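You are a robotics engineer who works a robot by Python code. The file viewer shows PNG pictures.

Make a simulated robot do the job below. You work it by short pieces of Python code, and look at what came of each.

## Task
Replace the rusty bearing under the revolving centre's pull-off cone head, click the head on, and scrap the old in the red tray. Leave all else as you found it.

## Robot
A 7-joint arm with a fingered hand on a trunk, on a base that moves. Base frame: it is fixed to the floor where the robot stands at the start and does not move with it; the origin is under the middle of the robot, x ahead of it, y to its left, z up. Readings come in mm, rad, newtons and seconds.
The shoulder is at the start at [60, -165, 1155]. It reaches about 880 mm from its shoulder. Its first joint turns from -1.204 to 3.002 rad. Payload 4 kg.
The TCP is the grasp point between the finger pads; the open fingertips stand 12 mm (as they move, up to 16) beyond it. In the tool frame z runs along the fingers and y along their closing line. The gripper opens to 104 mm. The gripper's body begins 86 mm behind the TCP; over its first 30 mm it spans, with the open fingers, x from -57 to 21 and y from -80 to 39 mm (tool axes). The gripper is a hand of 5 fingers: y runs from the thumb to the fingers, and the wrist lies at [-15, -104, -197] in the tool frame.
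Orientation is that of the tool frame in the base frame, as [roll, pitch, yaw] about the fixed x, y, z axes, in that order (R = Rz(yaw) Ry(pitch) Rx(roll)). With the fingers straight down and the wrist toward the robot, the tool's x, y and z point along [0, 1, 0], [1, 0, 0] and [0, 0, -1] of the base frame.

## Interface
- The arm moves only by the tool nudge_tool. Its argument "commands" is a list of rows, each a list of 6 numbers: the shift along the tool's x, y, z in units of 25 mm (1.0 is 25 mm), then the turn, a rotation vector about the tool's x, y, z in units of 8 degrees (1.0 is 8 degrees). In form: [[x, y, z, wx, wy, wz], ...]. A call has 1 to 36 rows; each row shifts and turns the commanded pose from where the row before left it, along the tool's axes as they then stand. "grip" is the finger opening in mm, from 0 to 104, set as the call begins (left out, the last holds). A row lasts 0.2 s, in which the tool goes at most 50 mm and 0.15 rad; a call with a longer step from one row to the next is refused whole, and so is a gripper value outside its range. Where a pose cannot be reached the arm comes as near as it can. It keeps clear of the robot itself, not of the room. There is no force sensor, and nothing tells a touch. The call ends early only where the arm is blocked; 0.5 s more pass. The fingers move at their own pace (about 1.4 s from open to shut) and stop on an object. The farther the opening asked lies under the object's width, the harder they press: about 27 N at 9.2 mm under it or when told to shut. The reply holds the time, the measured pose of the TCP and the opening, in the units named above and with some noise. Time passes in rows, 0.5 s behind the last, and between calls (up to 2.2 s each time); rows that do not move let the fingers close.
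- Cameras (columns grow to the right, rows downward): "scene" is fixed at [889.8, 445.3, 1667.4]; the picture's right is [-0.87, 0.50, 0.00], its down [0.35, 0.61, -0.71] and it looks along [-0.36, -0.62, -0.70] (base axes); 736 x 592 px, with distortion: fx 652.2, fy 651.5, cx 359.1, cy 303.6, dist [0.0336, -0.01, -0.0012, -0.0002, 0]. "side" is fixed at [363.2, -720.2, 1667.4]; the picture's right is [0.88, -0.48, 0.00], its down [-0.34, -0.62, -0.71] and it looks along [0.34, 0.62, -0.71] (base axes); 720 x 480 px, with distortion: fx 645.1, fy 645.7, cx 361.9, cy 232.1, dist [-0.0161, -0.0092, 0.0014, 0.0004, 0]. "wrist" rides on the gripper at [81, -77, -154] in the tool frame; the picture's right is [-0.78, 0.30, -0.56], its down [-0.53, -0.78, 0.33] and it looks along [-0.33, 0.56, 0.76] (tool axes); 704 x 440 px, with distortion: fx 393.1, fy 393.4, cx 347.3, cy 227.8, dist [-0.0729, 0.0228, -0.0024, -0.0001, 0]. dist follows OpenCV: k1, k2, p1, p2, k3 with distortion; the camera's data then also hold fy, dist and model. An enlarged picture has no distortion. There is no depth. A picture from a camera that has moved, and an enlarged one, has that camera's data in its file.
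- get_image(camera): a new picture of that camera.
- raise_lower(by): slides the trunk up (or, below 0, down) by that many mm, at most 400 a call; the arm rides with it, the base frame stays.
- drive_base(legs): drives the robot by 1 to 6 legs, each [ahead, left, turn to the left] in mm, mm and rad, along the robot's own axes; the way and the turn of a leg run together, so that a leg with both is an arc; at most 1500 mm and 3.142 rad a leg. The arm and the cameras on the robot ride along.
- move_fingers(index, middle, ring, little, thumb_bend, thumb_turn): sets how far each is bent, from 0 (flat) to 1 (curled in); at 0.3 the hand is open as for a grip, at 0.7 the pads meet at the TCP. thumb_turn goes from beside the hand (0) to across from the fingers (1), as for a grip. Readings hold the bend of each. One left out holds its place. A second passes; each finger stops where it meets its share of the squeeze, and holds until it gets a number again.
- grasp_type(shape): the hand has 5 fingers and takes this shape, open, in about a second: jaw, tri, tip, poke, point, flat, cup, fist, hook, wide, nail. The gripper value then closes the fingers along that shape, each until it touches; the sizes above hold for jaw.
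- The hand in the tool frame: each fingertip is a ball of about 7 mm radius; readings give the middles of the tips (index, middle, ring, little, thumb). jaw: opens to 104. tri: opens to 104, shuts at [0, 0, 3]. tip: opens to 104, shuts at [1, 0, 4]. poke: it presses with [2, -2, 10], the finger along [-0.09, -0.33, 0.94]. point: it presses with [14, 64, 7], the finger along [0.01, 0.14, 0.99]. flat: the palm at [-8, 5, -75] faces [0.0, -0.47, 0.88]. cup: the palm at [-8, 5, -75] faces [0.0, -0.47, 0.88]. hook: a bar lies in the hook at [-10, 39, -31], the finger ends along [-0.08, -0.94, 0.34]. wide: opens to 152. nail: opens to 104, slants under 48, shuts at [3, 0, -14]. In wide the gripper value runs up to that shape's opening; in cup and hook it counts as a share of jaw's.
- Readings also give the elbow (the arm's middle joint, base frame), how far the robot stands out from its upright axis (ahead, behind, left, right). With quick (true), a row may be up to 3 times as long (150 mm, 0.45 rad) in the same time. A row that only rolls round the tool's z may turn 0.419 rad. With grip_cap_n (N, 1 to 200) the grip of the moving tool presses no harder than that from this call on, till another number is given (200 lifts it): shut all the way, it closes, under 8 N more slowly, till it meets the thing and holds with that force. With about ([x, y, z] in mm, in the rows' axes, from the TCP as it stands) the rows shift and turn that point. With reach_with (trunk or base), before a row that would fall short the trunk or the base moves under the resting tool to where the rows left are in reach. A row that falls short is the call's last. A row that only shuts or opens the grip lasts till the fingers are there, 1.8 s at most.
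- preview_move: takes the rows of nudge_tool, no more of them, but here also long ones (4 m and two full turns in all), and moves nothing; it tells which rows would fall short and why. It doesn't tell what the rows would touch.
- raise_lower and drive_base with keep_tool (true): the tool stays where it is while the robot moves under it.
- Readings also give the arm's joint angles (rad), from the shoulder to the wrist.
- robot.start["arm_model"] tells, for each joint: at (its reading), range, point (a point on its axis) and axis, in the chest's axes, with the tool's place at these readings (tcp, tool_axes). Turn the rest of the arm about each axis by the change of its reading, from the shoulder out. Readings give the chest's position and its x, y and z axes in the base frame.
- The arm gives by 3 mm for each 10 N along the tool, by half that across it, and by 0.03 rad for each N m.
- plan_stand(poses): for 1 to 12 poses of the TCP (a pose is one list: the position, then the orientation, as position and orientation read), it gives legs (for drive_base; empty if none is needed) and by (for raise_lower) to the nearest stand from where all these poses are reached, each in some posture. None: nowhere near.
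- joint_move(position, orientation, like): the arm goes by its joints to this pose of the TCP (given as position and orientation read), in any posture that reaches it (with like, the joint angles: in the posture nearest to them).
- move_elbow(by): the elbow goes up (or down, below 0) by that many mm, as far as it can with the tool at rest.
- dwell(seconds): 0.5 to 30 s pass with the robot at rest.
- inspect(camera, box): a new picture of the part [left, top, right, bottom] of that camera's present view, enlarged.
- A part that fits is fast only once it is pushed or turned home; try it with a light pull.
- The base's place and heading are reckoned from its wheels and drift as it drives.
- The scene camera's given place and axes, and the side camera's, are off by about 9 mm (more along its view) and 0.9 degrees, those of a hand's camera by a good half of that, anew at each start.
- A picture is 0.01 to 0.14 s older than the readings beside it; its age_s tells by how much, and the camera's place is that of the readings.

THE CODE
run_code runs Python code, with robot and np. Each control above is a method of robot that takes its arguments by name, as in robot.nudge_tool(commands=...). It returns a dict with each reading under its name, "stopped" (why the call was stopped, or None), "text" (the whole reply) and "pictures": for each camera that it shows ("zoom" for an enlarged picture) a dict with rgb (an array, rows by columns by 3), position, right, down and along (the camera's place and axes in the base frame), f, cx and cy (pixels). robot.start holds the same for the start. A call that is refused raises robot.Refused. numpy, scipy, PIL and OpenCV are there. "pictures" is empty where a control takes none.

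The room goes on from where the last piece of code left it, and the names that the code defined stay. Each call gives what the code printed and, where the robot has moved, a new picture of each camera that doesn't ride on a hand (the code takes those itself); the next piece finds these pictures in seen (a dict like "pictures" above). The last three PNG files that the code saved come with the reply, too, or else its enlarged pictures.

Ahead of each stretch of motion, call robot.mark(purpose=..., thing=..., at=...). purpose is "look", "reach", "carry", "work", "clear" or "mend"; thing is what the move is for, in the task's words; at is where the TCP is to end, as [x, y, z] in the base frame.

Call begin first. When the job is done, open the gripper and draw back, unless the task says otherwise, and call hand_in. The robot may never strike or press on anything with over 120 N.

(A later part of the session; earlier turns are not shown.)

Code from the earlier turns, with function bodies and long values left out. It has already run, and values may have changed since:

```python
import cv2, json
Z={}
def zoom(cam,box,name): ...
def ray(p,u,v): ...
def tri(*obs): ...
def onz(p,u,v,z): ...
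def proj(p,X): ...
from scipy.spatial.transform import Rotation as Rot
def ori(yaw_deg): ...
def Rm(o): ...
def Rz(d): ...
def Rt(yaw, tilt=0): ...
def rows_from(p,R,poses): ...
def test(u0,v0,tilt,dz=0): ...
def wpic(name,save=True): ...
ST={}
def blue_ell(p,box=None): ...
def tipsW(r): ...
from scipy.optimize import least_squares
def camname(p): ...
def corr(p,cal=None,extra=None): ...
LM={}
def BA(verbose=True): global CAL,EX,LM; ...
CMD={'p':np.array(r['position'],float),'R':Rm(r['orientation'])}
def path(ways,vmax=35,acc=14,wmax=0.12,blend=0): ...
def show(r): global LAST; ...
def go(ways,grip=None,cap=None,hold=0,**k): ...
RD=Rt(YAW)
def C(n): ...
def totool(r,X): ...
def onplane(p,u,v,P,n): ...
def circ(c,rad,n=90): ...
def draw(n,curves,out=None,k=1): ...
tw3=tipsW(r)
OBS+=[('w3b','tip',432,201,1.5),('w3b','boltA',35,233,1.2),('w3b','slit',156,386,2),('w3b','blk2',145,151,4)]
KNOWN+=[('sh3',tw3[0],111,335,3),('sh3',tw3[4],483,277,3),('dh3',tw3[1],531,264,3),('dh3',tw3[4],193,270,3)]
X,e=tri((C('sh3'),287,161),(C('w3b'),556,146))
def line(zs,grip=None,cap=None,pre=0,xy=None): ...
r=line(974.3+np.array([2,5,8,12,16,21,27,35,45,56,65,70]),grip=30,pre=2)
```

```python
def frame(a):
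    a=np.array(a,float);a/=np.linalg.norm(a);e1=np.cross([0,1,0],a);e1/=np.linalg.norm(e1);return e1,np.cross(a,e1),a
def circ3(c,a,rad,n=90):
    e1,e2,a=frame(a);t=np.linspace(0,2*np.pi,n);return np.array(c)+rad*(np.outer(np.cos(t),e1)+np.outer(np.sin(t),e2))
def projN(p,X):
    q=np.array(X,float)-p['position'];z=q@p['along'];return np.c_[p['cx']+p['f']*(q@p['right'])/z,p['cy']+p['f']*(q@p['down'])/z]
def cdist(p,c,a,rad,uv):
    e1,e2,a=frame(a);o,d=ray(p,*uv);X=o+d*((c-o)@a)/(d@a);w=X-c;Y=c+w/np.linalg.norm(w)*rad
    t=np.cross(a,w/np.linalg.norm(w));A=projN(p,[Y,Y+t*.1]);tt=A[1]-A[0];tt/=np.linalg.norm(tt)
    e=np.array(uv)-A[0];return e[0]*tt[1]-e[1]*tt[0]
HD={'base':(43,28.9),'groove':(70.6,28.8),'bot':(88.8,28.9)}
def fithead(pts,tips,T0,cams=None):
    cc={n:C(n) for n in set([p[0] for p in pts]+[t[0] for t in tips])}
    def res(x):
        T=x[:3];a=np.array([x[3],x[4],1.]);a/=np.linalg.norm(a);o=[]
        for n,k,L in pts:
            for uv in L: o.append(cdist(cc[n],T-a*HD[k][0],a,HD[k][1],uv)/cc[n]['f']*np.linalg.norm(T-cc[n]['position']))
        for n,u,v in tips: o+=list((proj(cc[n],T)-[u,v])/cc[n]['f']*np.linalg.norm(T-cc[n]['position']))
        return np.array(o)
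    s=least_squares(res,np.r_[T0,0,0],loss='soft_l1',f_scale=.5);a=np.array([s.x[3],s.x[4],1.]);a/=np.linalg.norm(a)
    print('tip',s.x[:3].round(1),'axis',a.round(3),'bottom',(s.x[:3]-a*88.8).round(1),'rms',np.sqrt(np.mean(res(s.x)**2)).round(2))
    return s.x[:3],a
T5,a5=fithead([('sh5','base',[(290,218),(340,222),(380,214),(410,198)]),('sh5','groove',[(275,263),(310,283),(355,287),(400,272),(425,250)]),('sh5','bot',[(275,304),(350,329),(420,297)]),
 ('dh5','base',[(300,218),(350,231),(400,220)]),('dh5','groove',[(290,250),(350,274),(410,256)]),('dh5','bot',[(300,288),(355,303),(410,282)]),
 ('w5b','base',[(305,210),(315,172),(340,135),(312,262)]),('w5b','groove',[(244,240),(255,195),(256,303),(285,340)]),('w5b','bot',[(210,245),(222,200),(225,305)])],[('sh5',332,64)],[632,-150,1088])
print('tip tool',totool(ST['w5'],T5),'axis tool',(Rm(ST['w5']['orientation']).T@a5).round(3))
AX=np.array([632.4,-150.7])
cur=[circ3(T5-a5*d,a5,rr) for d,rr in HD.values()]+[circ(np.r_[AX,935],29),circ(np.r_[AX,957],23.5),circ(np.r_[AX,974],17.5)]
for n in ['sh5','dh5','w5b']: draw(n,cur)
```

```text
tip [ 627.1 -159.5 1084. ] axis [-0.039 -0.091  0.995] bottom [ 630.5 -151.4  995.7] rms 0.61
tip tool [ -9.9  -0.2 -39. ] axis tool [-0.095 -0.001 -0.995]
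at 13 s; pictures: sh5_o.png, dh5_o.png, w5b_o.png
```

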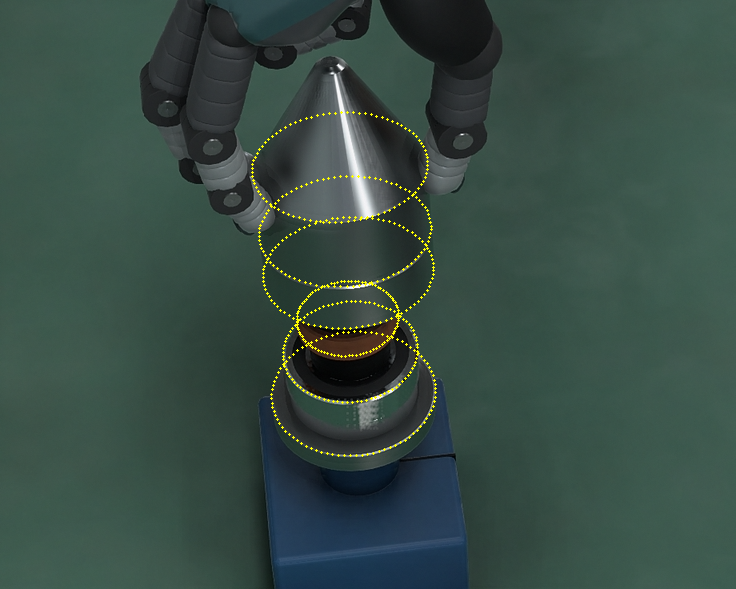

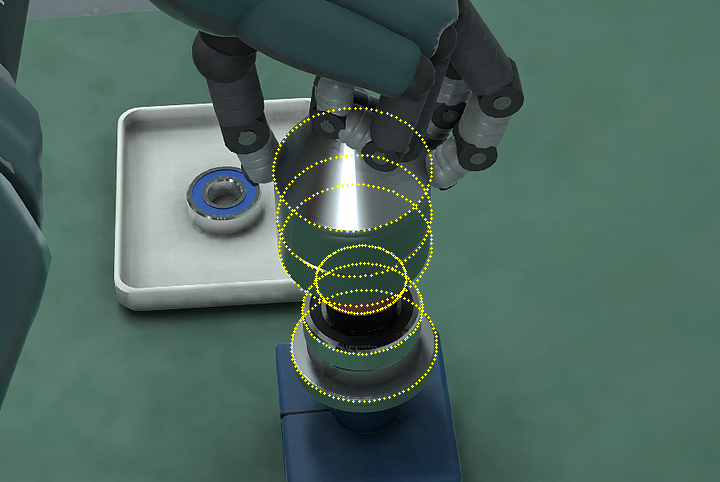

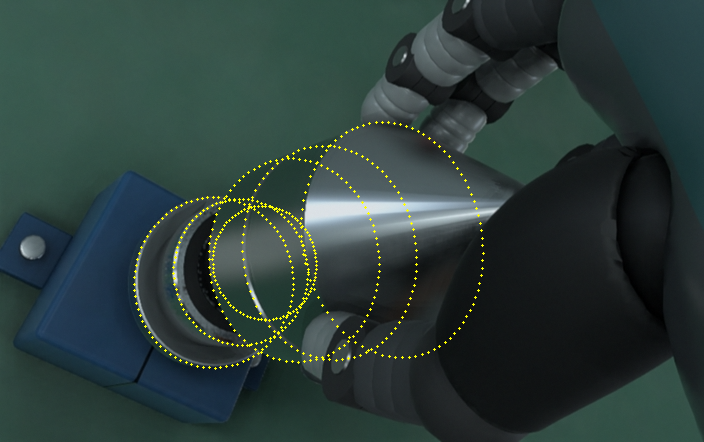

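```python
zoom('wrist',[180,190,470,400],'w5c')
a=cv2.cvtColor(Z['w5b']['rgb'],cv2.COLOR_RGB2GRAY).astype(np.float32);b=cv2.cvtColor(Z['w5c']['rgb'],cv2.COLOR_RGB2GRAY).astype(np.float32)
print(cv2.phaseCorrelate(a[130:330,230:400].copy(),b[130:330,230:400].copy()),np.abs(a-b).mean())
zoom('scene',[268,295,352,365],'sh5z');zoom('side',[295,220,385,300],'dh5z')
print(robot.preview_move(commands=[[0,0,0,0,0,0]])['text'])
```

```text
w5c (442, 704, 3) {'position': array([ 591.7,  -46.5, 1199.2]), 'right': array([-0.0162, -0.8308,  0.5564]), 'down': array([-0.92  , -0.2055, -0.3337]), 'along': array([ 0.3916, -0.5174, -0.761 ]), 'f': 806.2, 'cx': 399.5, 'cy': 78.0, 'age_s': 0.046}
((0.009982559435314897, -0.014843735188136975), 0.978296360651652) 0.7746651
sh5z (589, 736, 3) {'position': array([ 889.8,  445.3, 1667.4]), 'right': array([-0.8654,  0.501 ,  0.    ]), 'down': array([ 0.3515,  0.6072, -0.7125]), 'along': array([-0.357 , -0.6167, -0.7016]), 'f': 5479.4, 'cx': 780.2, 'cy': 72.1, 'age_s': 0.105}
dh5z (482, 720, 3) {'position': array([ 363.2, -720.2, 1667.4]), 'right': array([ 0.8769, -0.4807,  0.    ]), 'down': array([-0.3396, -0.6194, -0.7078]), 'along': array([ 0.3403,  0.6206, -0.7064]), 'f': 3889.0, 'cx': 491.9, 'cy': 73.1, 'age_s': 0.052}
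every row is in reach
fingertips at the last pose, as now bent (base frame): [[663.0, -153.0, 1040.0], [659.0, -171.0, 1039.0], [619.0, -172.0, 1110.0], [614.0, -183.0, 1114.0], [603.0, -138.0, 1041.0]]
at 13 s; pictures: scene, side, w5c.png, sh5z.png, dh5z.png
```

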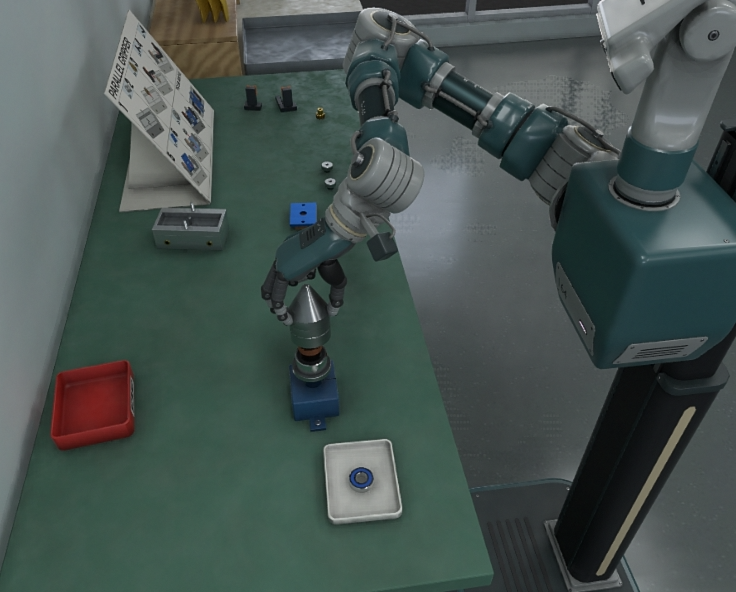

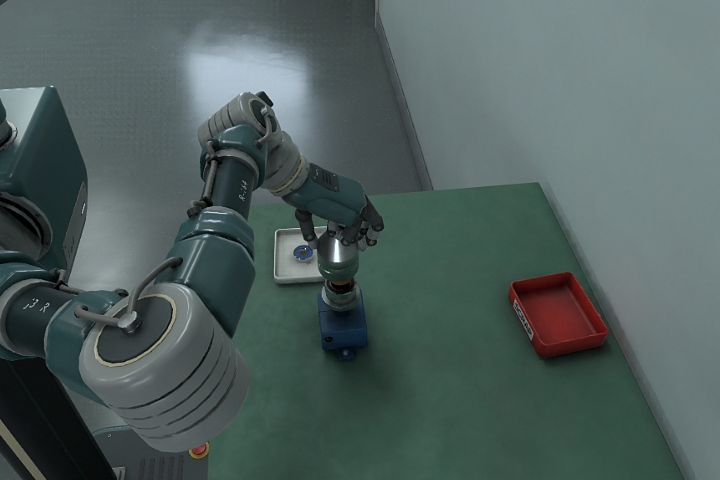

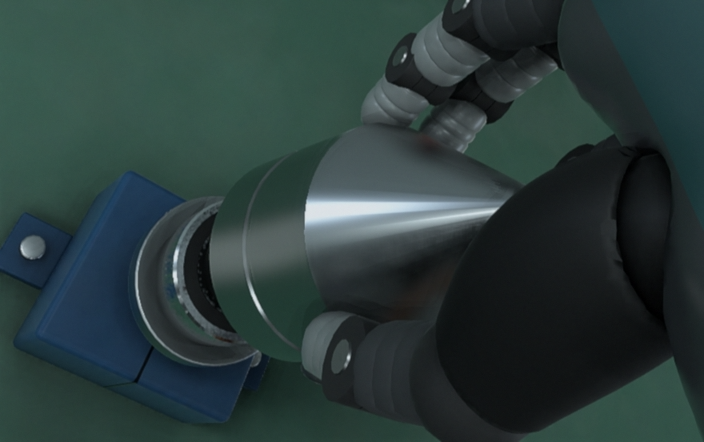

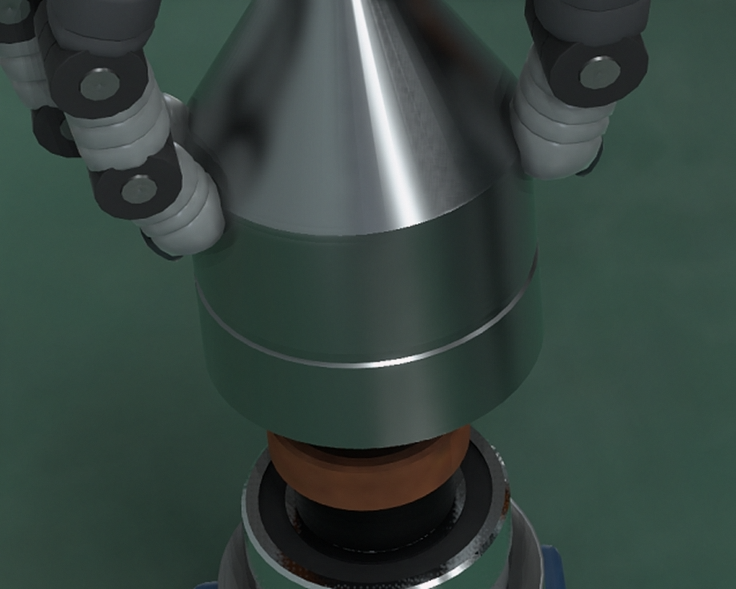

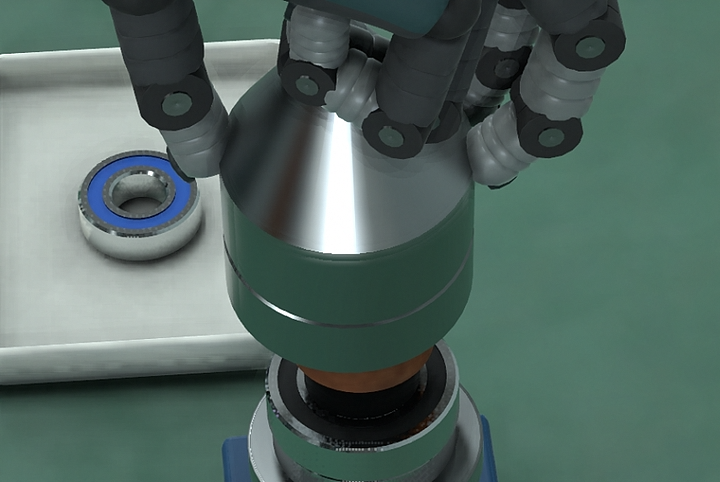

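```python
r=ST['w5'];R5=Rm(r['orientation'])
bt=R5.T@(T5-a5*88.8-r['position'])
def align(a,b=np.array([0,0,1.])):
    w=np.cross(a,b);return Rot.from_rotvec(w/np.linalg.norm(w)*np.arcsin(np.linalg.norm(w))).as_matrix()
RL=align(a5)@CMD['R']
SPOT=np.array([661,-286.,850.5])
tgt=SPOT+[0,0,5]-RL@bt+[0.8,-1.3,0]
print(tgt,tri((C('w3b'),120,390),(C('w2b'),243,366),(C('w1b'),222,372)))
p=CMD['p']
ways=[(p+[0,0,32],CMD['R']),(np.r_[tgt[:2]*.75+p[:2]*.25,p[2]+24],RL),(tgt+[0,0,80],RL),(tgt,RL)]
ps=path(ways,vmax=24,acc=5,blend=22);print(len(ps));print(np.array([q for q,_ in ps]).round())
print(robot.preview_move(commands=rows_from(CMD['p'],CMD['R'],ps))['text'])
robot.mark(purpose='carry',thing='cone head',at=[float(x) for x in tgt-[0,0,5]])
r=go(ways,vmax=24,acc=5,blend=22)
wpic('w6',False);ST['w6']=r
zoom('wrist',[180,190,470,400],'w6b')
u,v=proj(C('S'),SPOT+[0,0,45]);zoom('scene',[int(u-45),int(v-50),int(u+45),int(v+45)],'sh6')
u,v=proj(C('D'),SPOT+[0,0,45]);zoom('side',[int(u-55),int(v-50),int(u+55),int(v+50)],'dh6')
```

```text
[ 664.31886838 -281.48322558  904.55383176] (array([ 600.6, -139.1,  851.4]), [0.4, 0.0, 0.5])
17
[[ 633. -152. 1049.]
 [ 633. -152. 1059.]
 [ 634. -156. 1069.]
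 [ 637. -167. 1075.]
 [ 642. -189. 1073.]
 [ 647. -212. 1071.]
 [ 653. -233. 1069.]
 [ 657. -250. 1059.]
 [ 659. -260. 1040.]
 [ 661. -268. 1019.]
 [ 663. -276.  997.]
 [ 664. -281.  975.]
 [ 664. -281.  952.]
 [ 664. -281.  933.]
 [ 664. -281.  919.]
 [ 664. -281.  909.]
 [ 664. -281.  905.]]
every row is in reach
fingertips at the last pose, as now bent (base frame): [[694.0, -283.0, 900.0], [690.0, -301.0, 900.0], [654.0, -296.0, 973.0], [648.0, -306.0, 978.0], [635.0, -268.0, 901.0]]
t 18.0 pos [666.3, -281.3, 904.5] err [ 2.   0.2 -0.1] rot err [-0.0015 -0.0039  0.0005] grip 40.0 stopped None
 tips [[9.3, 29.2, 4.0], [-9.0, 32.3, 5.1], [-24.8, -3.8, -65.7], [-37.5, -5.3, -70.5], [0.6, -30.7, 3.8]] bend [0.53, 0.5, 1.0, 1.0, 0.55, 1.0] 
 q [1.693, 0.874, -1.885, 2.035, 0.866, -1.211, 1.319] elbow [329.4, -437.8, 1176.2] chest [216.3, 53.9, 1155.0]
w6b (442, 704, 3) {'position': array([ 631.6, -163.5, 1049. ]), 'right': array([ 0.0052, -0.7751,  0.6318]), 'down': array([-0.9314, -0.2337, -0.2789]), 'along': array([ 0.3638, -0.5871, -0.7231]), 'f': 806.2, 'cx': 399.5, 'cy': 78.0, 'age_s': 0.035}
sh6 (589, 736, 3) {'position': array([ 889.8,  445.3, 1667.4]), 'right': array([-0.8654,  0.501 ,  0.    ]), 'down': array([ 0.3515,  0.6072, -0.7125]), 'along': array([-0.357 , -0.6167, -0.7016]), 'f': 4038.2, 'cx': 980.7, 'cy': 140.0, 'age_s': 0.094}
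dh6 (482, 720, 3) {'position': array([ 363.2, -720.2, 1667.4]), 'right': array([ 0.8769, -0.4807,  0.    ]), 'down': array([-0.3396, -0.6194, -0.7078]), 'along': array([ 0.3403,  0.6206, -0.7064]), 'f': 3108.0, 'cx': 156.9, 'cy': -413.2, 'age_s': 0.109}
at 18 s; pictures: scene, side, w6b.png, sh6.png, dh6.png
```

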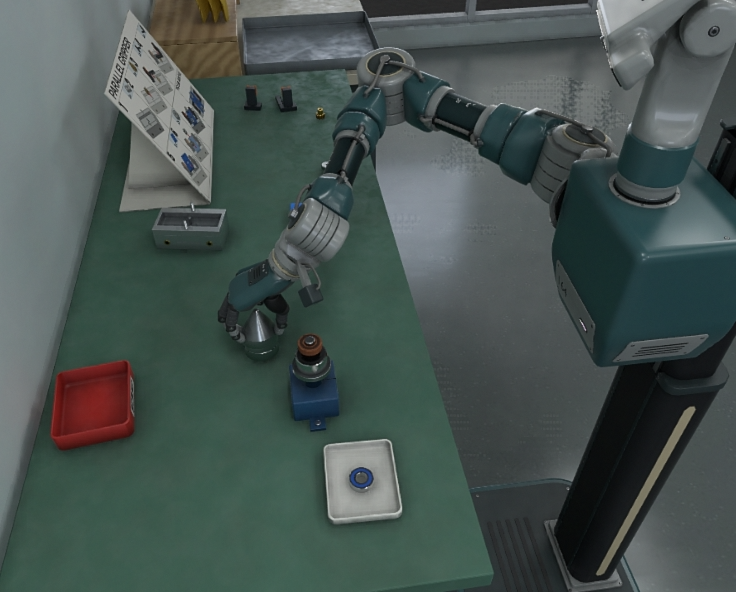

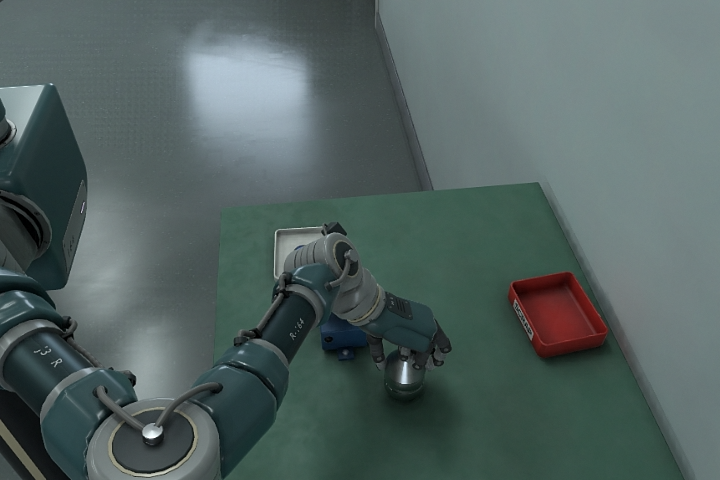

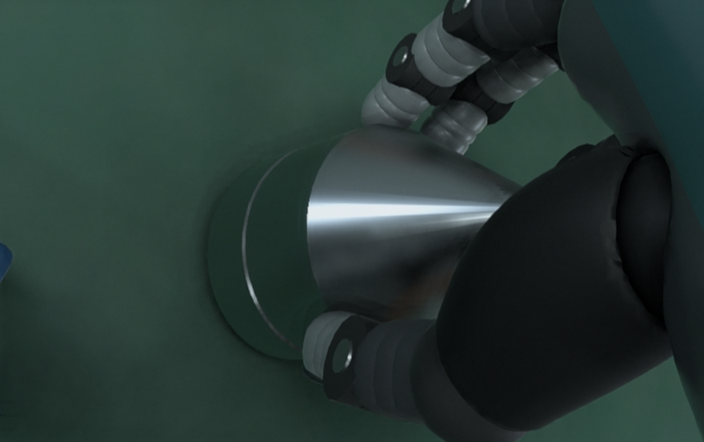

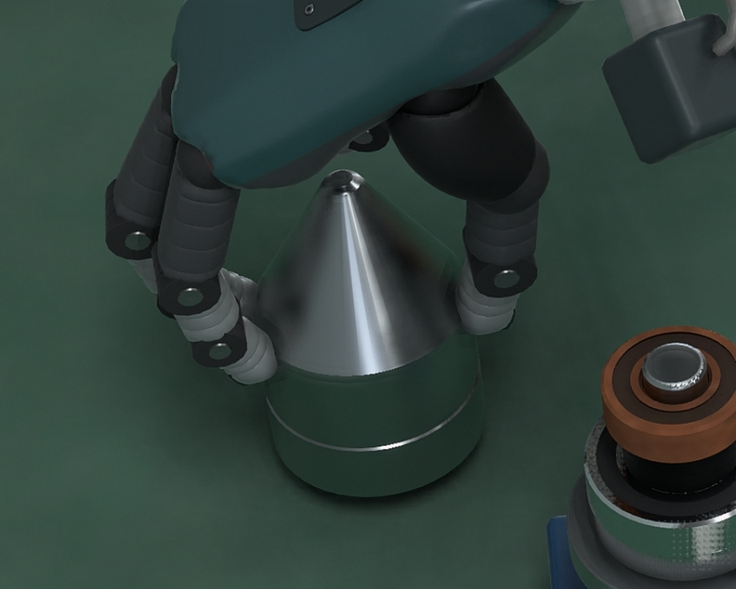

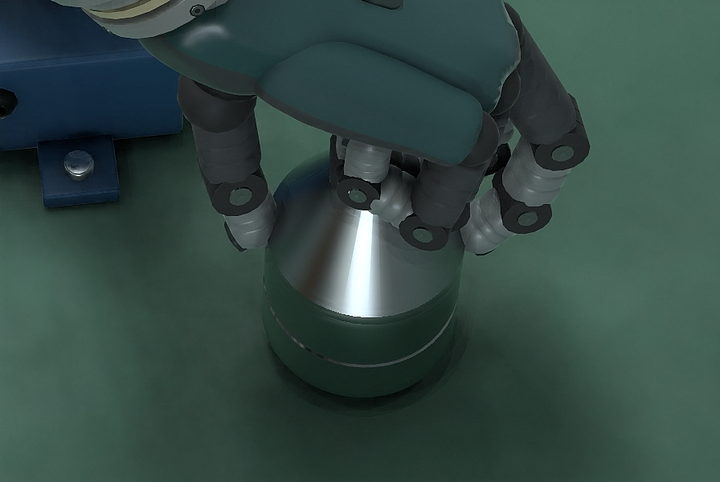

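```python
T6,a6=fithead([('sh6','base',[(290,366),(350,376),(400,368),(440,347)]),('sh6','groove',[(285,428),(330,447),(380,448),(430,433),(462,408)]),('sh6','bot',[(290,469),(370,497),(455,468)]),
 ('dh6','base',[(300,298),(360,318),(420,304)]),('dh6','groove',[(290,338),(360,365),(425,348)]),('dh6','bot',[(290,372),(360,397),(425,374)]),
 ('w6b','base',[(307,210),(316,174),(340,137),(313,262)]),('w6b','groove',[(243,240),(255,192),(255,303),(285,340)]),('w6b','bot',[(208,245),(221,200),(224,308)])],[('sh6',343,179)],[661,-286,944])
zoom('scene',[280,325,345,390],'sp1')
cur=[circ(np.r_[AX,972.7],17.5),circ(np.r_[AX,983.7],17.5),circ(np.r_[AX,990],7.5),circ(np.r_[AX,957],23.5)]
draw('sp1',cur)
```

```text
tip [ 661.7 -287.7  944.6] axis [-0.013 -0.028  1.   ] bottom [ 662.8 -285.3  855.9] rms 0.53
sp1 (589, 736, 3) {'position': array([ 889.8,  445.3, 1667.4]), 'right': array([-0.8654,  0.501 ,  0.    ]), 'down': array([ 0.3515,  0.6072, -0.7125]), 'along': array([-0.357 , -0.6167, -0.7016]), 'f': 5903.6, 'cx': 789.7, 'cy': -194.3, 'age_s': 0.094}
at 18 s; pictures: sp1.png, sp1_o.png
```

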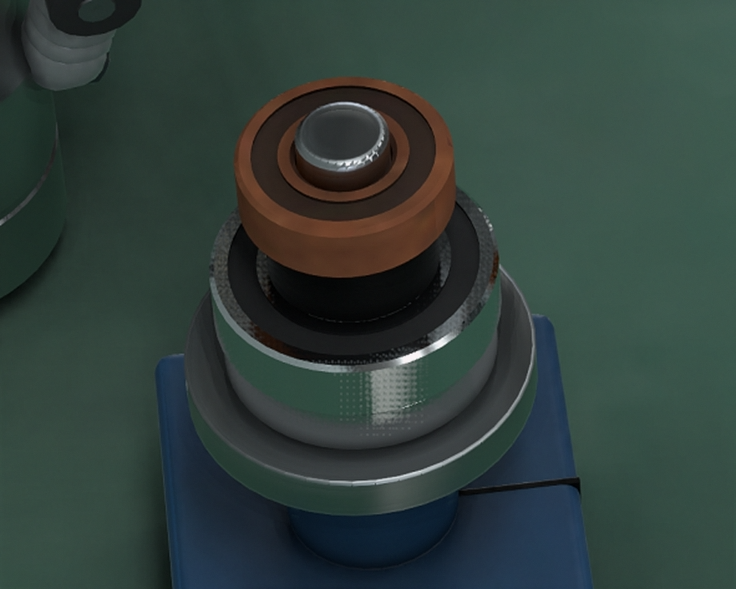

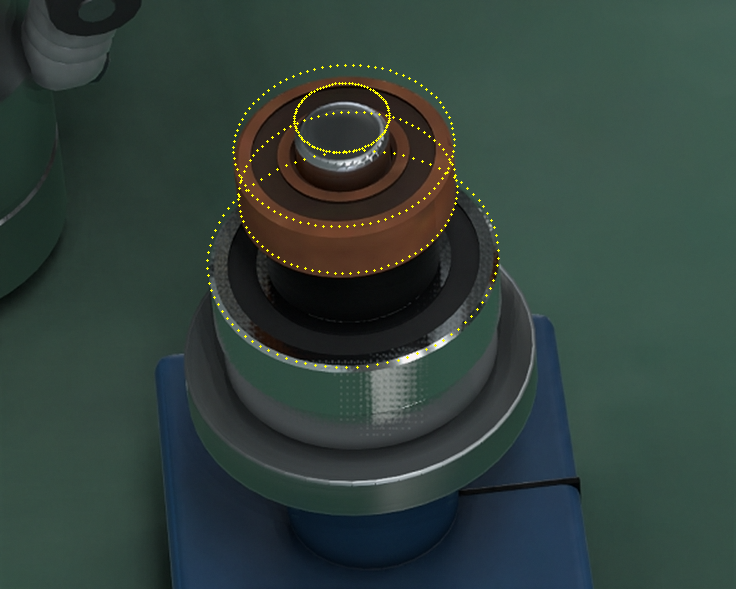

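```python
r=line([901,899])
robot.mark(purpose='clear',thing='cone head',at=[664,-281,985])
r=go([],grip=80,hold=1)
p=CMD['p']
robot.mark(purpose='reach',thing='rusty bearing',at=[632.4,-150.7,980])
r=go([(p+[0,0,50],RL),(np.r_[p[:2]+[-4,14],1032],RD),([632.8,-151.6,1032],RD),([632.8,-151.6,1008],RD)],vmax=36,acc=12,blend=22)
wpic('w7',False);ST['w7']=r
zoom('wrist',[230,230,410,370],'w7b');zoom('scene',[235,290,365,400],'sh7');zoom('side',[290,225,450,415],'dh7')
```

```text
t 19.3 pos [665.7, -281.3, 898.4] err [ 1.4  0.2 -0.6] rot err [-0.0015 -0.0039  0.0015] grip 40.0 stopped None
 tips [[9.3, 29.2, 4.0], [-9.0, 32.3, 5.1], [-24.8, -3.8, -65.7], [-37.5, -5.3, -70.5], [0.4, -32.0, 3.5]] bend [0.53, 0.5, 1.0, 1.0, 0.55, 1.0] 
 q [1.714, 0.869, -1.918, 2.035, 0.866, -1.196, 1.333] elbow [331.0, -435.3, 1180.8] chest [217.9, 53.0, 1153.1]
t 20.9 pos [665.4, -281.2, 898.2] err [ 1.1  0.3 -0.8] rot err [-0.003  -0.0022 -0.0006] grip 81.3 stopped None
 tips [[8.8, 47.8, 3.6], [-9.0, 47.0, 4.1], [-25.2, -5.6, -55.9], [-36.1, -8.2, -62.3], [-0.4, -48.5, 2.6]] bend [0.39, 0.39, 0.95, 0.97, 0.38, 0.98] 
 q [1.71, 0.869, -1.918, 2.033, 0.862, -1.196, 1.333] elbow [327.4, -434.1, 1178.4] chest [217.8, 55.0, 1152.8]
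t 23.8 pos [632.0, -150.9, 1008.3] err [-0.8  0.7  0.3] rot err [-0.0044  0.0024  0.0002] grip 80.7 stopped None
 tips [[8.8, 47.8, 3.6], [-9.0, 47.0, 4.1], [-25.2, -6.4, -56.1], [-36.1, -8.2, -62.3], [-0.2, -48.1, 2.8]] bend [0.39, 0.39, 0.95, 0.96, 0.39, 0.98] 
 q [1.909, 0.689, -1.747, 2.243, 1.147, -1.44, 1.6] elbow [374.7, -401.3, 1240.3] chest [216.8, 54.7, 1153.7]
w7b (442, 704, 3) {'position': array([ 591.9,  -46.4, 1161.3]), 'right': array([-0.0148, -0.8288,  0.5594]), 'down': array([-0.9208, -0.2068, -0.3307]), 'along': array([ 0.3898, -0.5199, -0.7601]), 'f': 1217.0, 'cx': 438.4, 'cy': -6.8, 'age_s': 0.034}
sh7 (589, 736, 3) {'position': array([ 889.8,  445.3, 1667.4]), 'right': array([-0.8654,  0.501 ,  0.    ]), 'down': array([ 0.3515,  0.6072, -0.7125]), 'along': array([-0.357 , -0.6167, -0.7016]), 'f': 3487.3, 'cx': 683.5, 'cy': 72.7, 'age_s': 0.059}
dh7 (482, 720, 3) {'position': array([ 363.2, -720.2, 1667.4]), 'right': array([ 0.8769, -0.4807,  0.    ]), 'down': array([-0.3396, -0.6194, -0.7078]), 'along': array([ 0.3403,  0.6206, -0.7064]), 'f': 1637.6, 'cx': 339.5, 'cy': 18.0, 'age_s': 0.074}
at 24 s; pictures: scene, side, w7b.png, sh7.png, dh7.png
```

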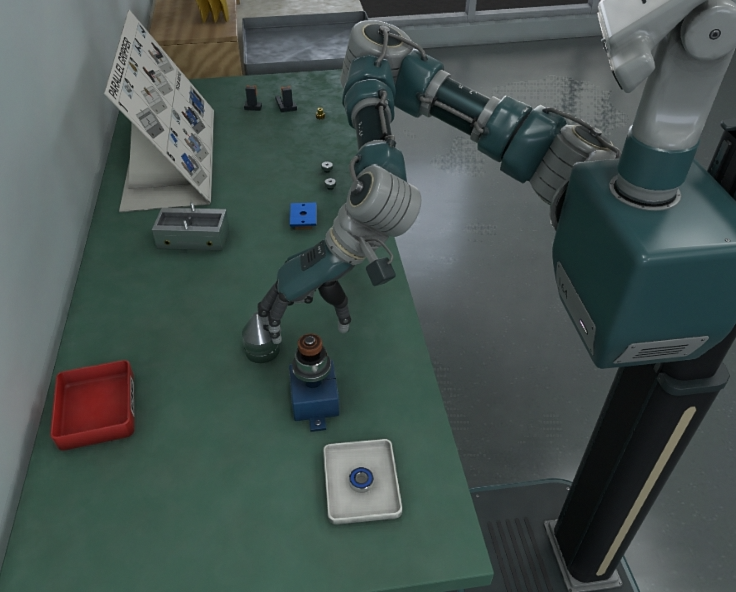

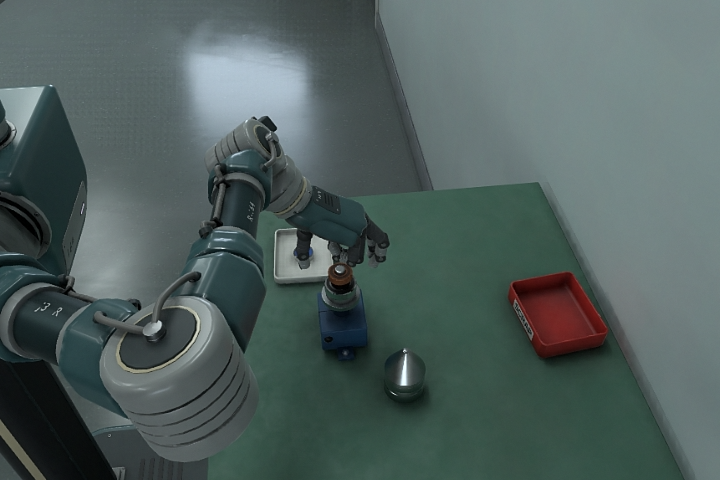

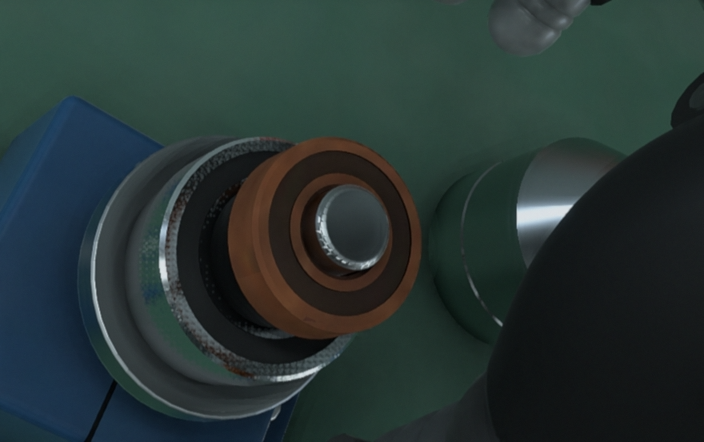

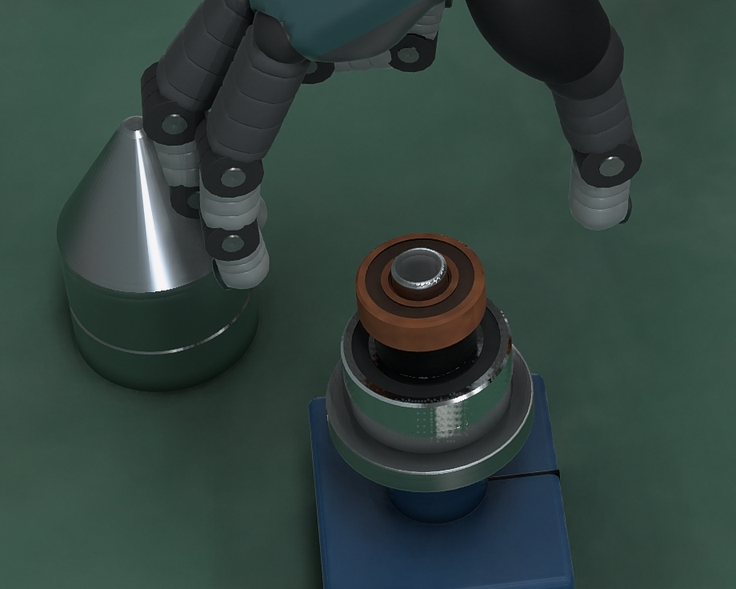

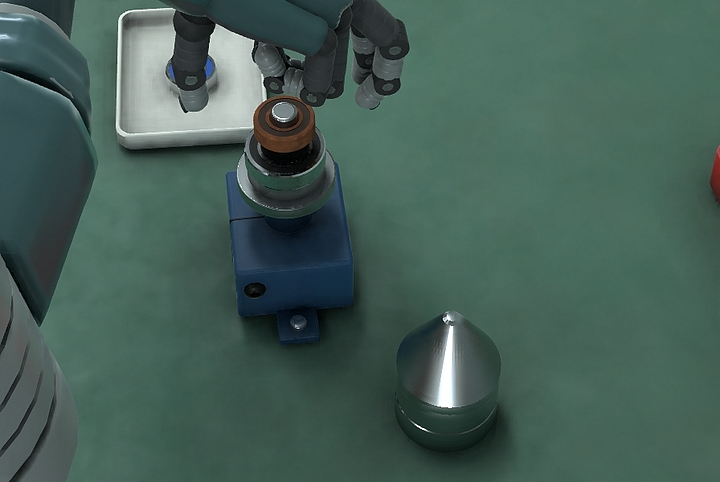

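```python
zoom('side',[318,255,362,295],'dp1');zoom('side',[370,340,440,410],'dhd');zoom('wrist',[285,262,380,335],'w7c')
```

```text
dp1 (482, 720, 3) {'position': array([ 363.2, -720.2, 1667.4]), 'right': array([ 0.8769, -0.4807,  0.    ]), 'down': array([-0.3396, -0.6194, -0.7078]), 'along': array([ 0.3403,  0.6206, -0.7064]), 'f': 7786.3, 'cx': 624.2, 'cy': -276.0, 'age_s': 0.074}
dhd (482, 720, 3) {'position': array([ 363.2, -720.2, 1667.4]), 'right': array([ 0.8769, -0.4807,  0.    ]), 'down': array([-0.3396, -0.6194, -0.7078]), 'along': array([ 0.3403,  0.6206, -0.7064]), 'f': 4442.6, 'cx': 62.9, 'cy': -742.4, 'age_s': 0.074}
w7c (442, 704, 3) {'position': array([ 591.9,  -46.4, 1161.3]), 'right': array([-0.0148, -0.8288,  0.5594]), 'down': array([-0.9208, -0.2068, -0.3307]), 'along': array([ 0.3898, -0.5199, -0.7601]), 'f': 2348.4, 'cx': 441.0, 'cy': -204.3, 'age_s': 0.034}
at 24 s; pictures: dp1.png, dhd.png, w7c.png
```

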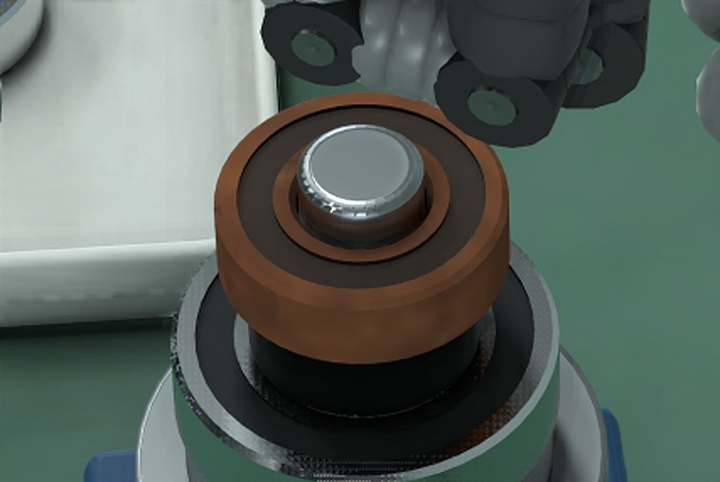

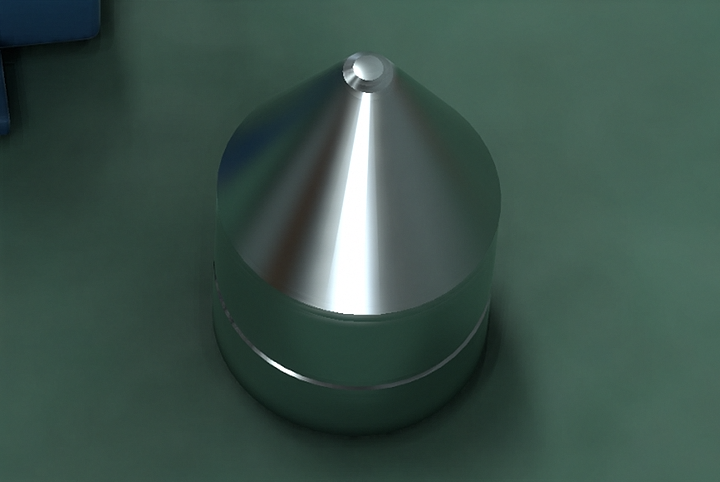

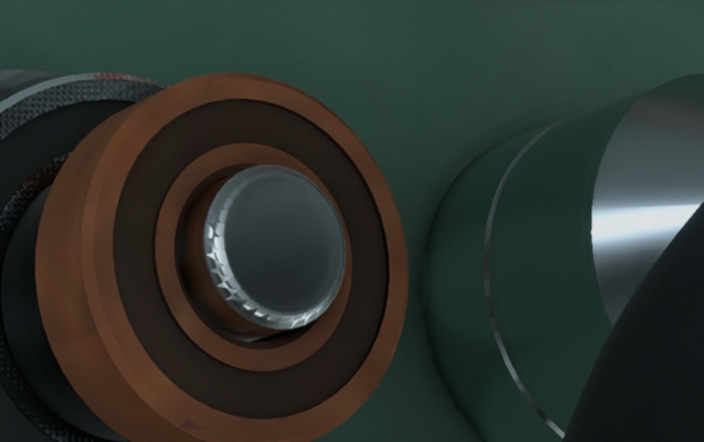

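```python
OBS+=[('sp1','spin',342,132,1.5),('dp1','spin',361,165,2),('w7c','spin',283,243,2.5),
('sp1','old',343,153.5,1.5),('dp1','old',361.5,196,2),('w7c','old',253,257,2.5),
('sh7','htip',134,123,1.2),('dhd','htip',368,68,1.5),('w4b','boltA',56,216,1.2),('w4b','slit',190,377,2),('w5b','boltA',33,247,1.2),('w5b','slit',136,381,2),
('d1','boltB',380,412,1.5),('dh6','boltB',78,162,1.5)]
OBS=[o for o in OBS if o[1]!='boltB']
BA()
print('old in tool',totool(ST['w7'],LM['old']))
```

```text
scene [-2.32 -6.78  0.05  0.76 -0.16 -0.06] [3.04 3.57 2.78 0.24 0.2  0.17]
side [-1.72 -4.22  7.68  0.66 -0.29  0.24] [2.97 4.17 3.02 0.26 0.19 0.17]
wrist [ 2.150e+00  1.420e+00 -1.007e+01 -1.200e-01  0.000e+00 -1.000e-02] [0.7  0.74 0.96 0.16 0.15 0.21]
L1 [ 888.3 -250.4  877.8] [1.  1.2 1.4]
L2 [ 870.  -317.6  877.5] [1.1 1.3 1.5]
L3 [ 869.5 -318.1  858.8] [1.1 1.3 1.5]
L4 [ 888.4 -250.4  859. ] [1.1 1.2 1.5]
blk1 [ 615.6 -103.1  893.6] [0.8 1.  1.5]
blk2 [ 676.7 -127.3  892.9] [0.8 1.2 1.9]
boltA [ 651.4 -101.7  859.2] [0.7 0.8 1.3]
brg [643.4  16.3 865. ] [0.8 0.8 1.2]
c1 [561.5 208.7 847.8] [1.6 1.5 3.1]
c2 [1135.6  -20.   847.6] [4.6 3.7 3.5]
htip [ 662.  -286.6  938.8] [0.7 0.8 1. ]
old [ 632.5 -150.5  981.8] [0.4 0.5 0.6]
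r1 [ 999.4 -252.9  882.6] [1.6 1.7 2. ]
r2 [ 966.1 -371.6  883.4] [1.6 1.9 2.1]
r3 [ 898.4 -225.6  883.9] [1.4 1.6 2.1]
r4 [ 866.4 -344.7  882.6] [1.4 1.8 2. ]
slit [ 600.1 -137.4  895. ] [0.6 0.8 1.1]
spin [ 632.7 -150.4  987.1] [0.4 0.5 0.6]
tip [ 632.4 -150.7 1024.2] [0.4 0.6 0.7]
res sh3 [ 691.48740922 -165.00883702  996.46840651] [-1.7 -0.3]
cost 23.44175294454169
old in tool [ 0.7  0.4 26.5]
at 24 s; pictures: none, as the robot has not moved
```

```python
r=go([([633.0,-151.6,979],RD)],grip=54,vmax=12,acc=6)
r=go([],grip=12,hold=1)
wpic('w8',False);ST['w8']=r
zoom('wrist',[260,220,440,370],'w8b');zoom('scene',[270,310,355,385],'sh8');zoom('side',[295,235,385,300],'dh8')
```

```text
t 25.1 pos [633.5, -150.3, 979.0] err [0.5 1.3 0. ] rot err [-0.0044  0.0024  0.0002] grip 53.3 stopped None
 tips [[7.7, 33.5, 4.2], [-8.5, 33.5, 2.9], [-25.2, -6.4, -56.1], [-36.1, -8.2, -62.3], [0.0, -33.5, 2.9]] bend [0.49, 0.49, 0.95, 0.96, 0.5, 1.0] 
 q [1.848, 0.679, -1.784, 2.25, 1.061, -1.426, 1.637] elbow [381.5, -400.6, 1226.3] chest [216.8, 54.8, 1153.7]
t 26.4 pos [633.3, -150.4, 979.0] err [0.3 1.2 0. ] rot err [-0.0044  0.0024  0.0002] grip 23.1 stopped None
 tips [[9.5, 18.9, 4.0], [-8.6, 20.2, 4.4], [-23.7, -6.6, -60.5], [-34.5, -8.6, -66.8], [0.5, -20.9, 3.1]] bend [0.6, 0.6, 0.98, 1.0, 0.6, 1.0] 
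 q [1.848, 0.681, -1.784, 2.251, 1.061, -1.426, 1.637] elbow [381.5, -400.6, 1226.3] chest [216.7, 54.7, 1153.7]
w8b (442, 704, 3) {'position': array([ 594. ,  -45.6, 1133.5]), 'right': array([-0.0138, -0.8278,  0.561 ]), 'down': array([-0.9208, -0.2082, -0.33  ]), 'along': array([ 0.3899, -0.5211, -0.7593]), 'f': 1140.1, 'cx': 343.8, 'cy': 22.5, 'age_s': 0.043}
sh8 (589, 736, 3) {'position': array([ 889.8,  445.3, 1667.4]), 'right': array([-0.8654,  0.501 ,  0.    ]), 'down': array([ 0.3515,  0.6072, -0.7125]), 'along': array([-0.357 , -0.6167, -0.7016]), 'f': 5117.8, 'cx': 733.6, 'cy': -50.7, 'age_s': 0.068}
dh8 (482, 720, 3) {'position': array([ 363.2, -720.2, 1667.4]), 'right': array([ 0.8769, -0.4807,  0.    ]), 'down': array([-0.3396, -0.6194, -0.7078]), 'along': array([ 0.3403,  0.6206, -0.7064]), 'f': 4786.2, 'cx': 522.4, 'cy': -21.2, 'age_s': 0.082}
at 26 s; pictures: scene, side, w8b.png, sh8.png, dh8.png
```

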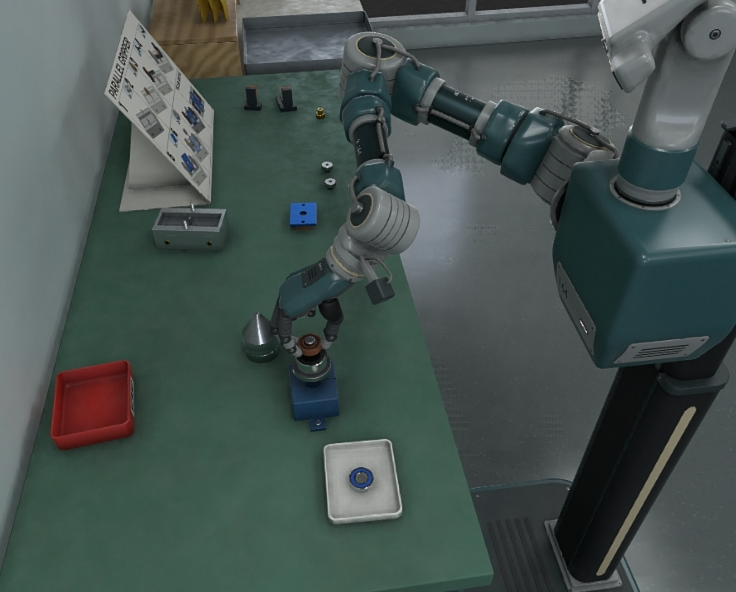

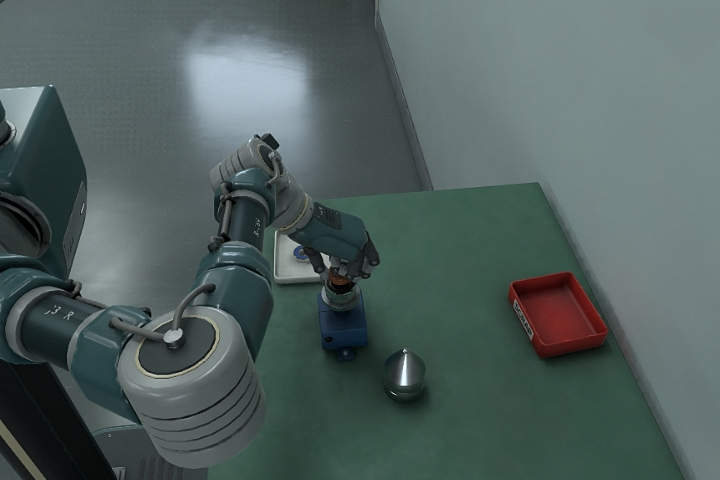

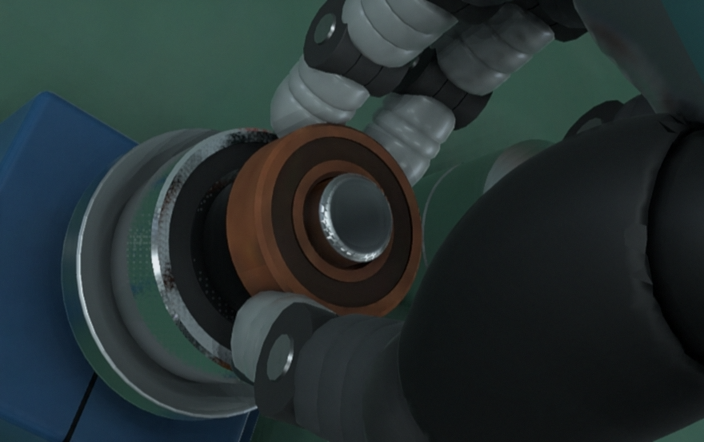

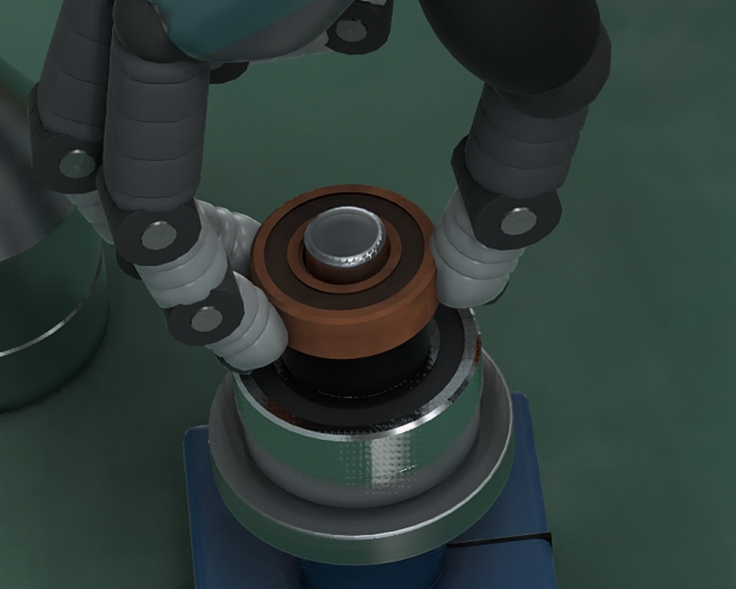

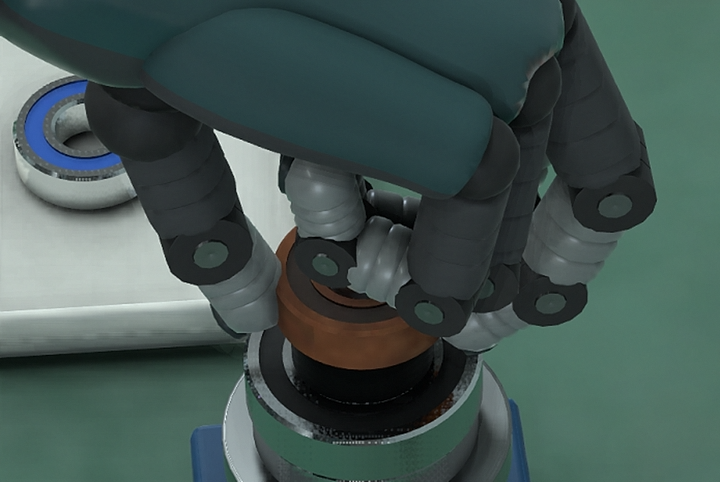

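```python
BRGCMD=CMD['p'].copy()
robot.mark(purpose='work',thing='rusty bearing',at=[632.6,-150.5,1012])
r=line(979+np.array([2,5,8,12,16,21,27,33]))
wpic('w9',False);ST['w9']=r
zoom('wrist',[260,220,440,370],'w9b');zoom('scene',[270,295,355,375],'sh9')
```

```text
t 29.0 pos [631.6, -151.3, 1012.0] err [-1.4  0.3  0. ] rot err [-0.0044  0.0024  0.0002] grip 21.9 stopped None
 tips [[9.5, 18.9, 4.0], [-7.9, 19.8, 4.9], [-25.0, -5.6, -65.2], [-37.1, -5.4, -70.4], [0.5, -20.9, 3.1]] bend [0.61, 0.6, 1.0, 1.0, 0.6, 1.0] 
 q [1.911, 0.689, -1.738, 2.241, 1.155, -1.445, 1.593] elbow [376.0, -400.8, 1244.5] chest [217.1, 55.5, 1154.4]
w9b (442, 704, 3) {'position': array([ 592.5,  -46.8, 1166.3]), 'right': array([-0.0171, -0.8282,  0.56  ]), 'down': array([-0.921 , -0.2049, -0.3312]), 'along': array([ 0.3891, -0.5215, -0.7594]), 'f': 1140.1, 'cx': 343.8, 'cy': 22.5, 'age_s': 0.018}
sh9 (589, 736, 3) {'position': array([ 889.8,  445.3, 1667.4]), 'right': array([-0.8654,  0.501 ,  0.    ]), 'down': array([ 0.3515,  0.6072, -0.7125]), 'along': array([-0.357 , -0.6167, -0.7016]), 'f': 4795.9, 'cx': 710.5, 'cy': 63.0, 'age_s': 0.11}
at 29 s; pictures: scene, side, w9b.png, sh9.png
```

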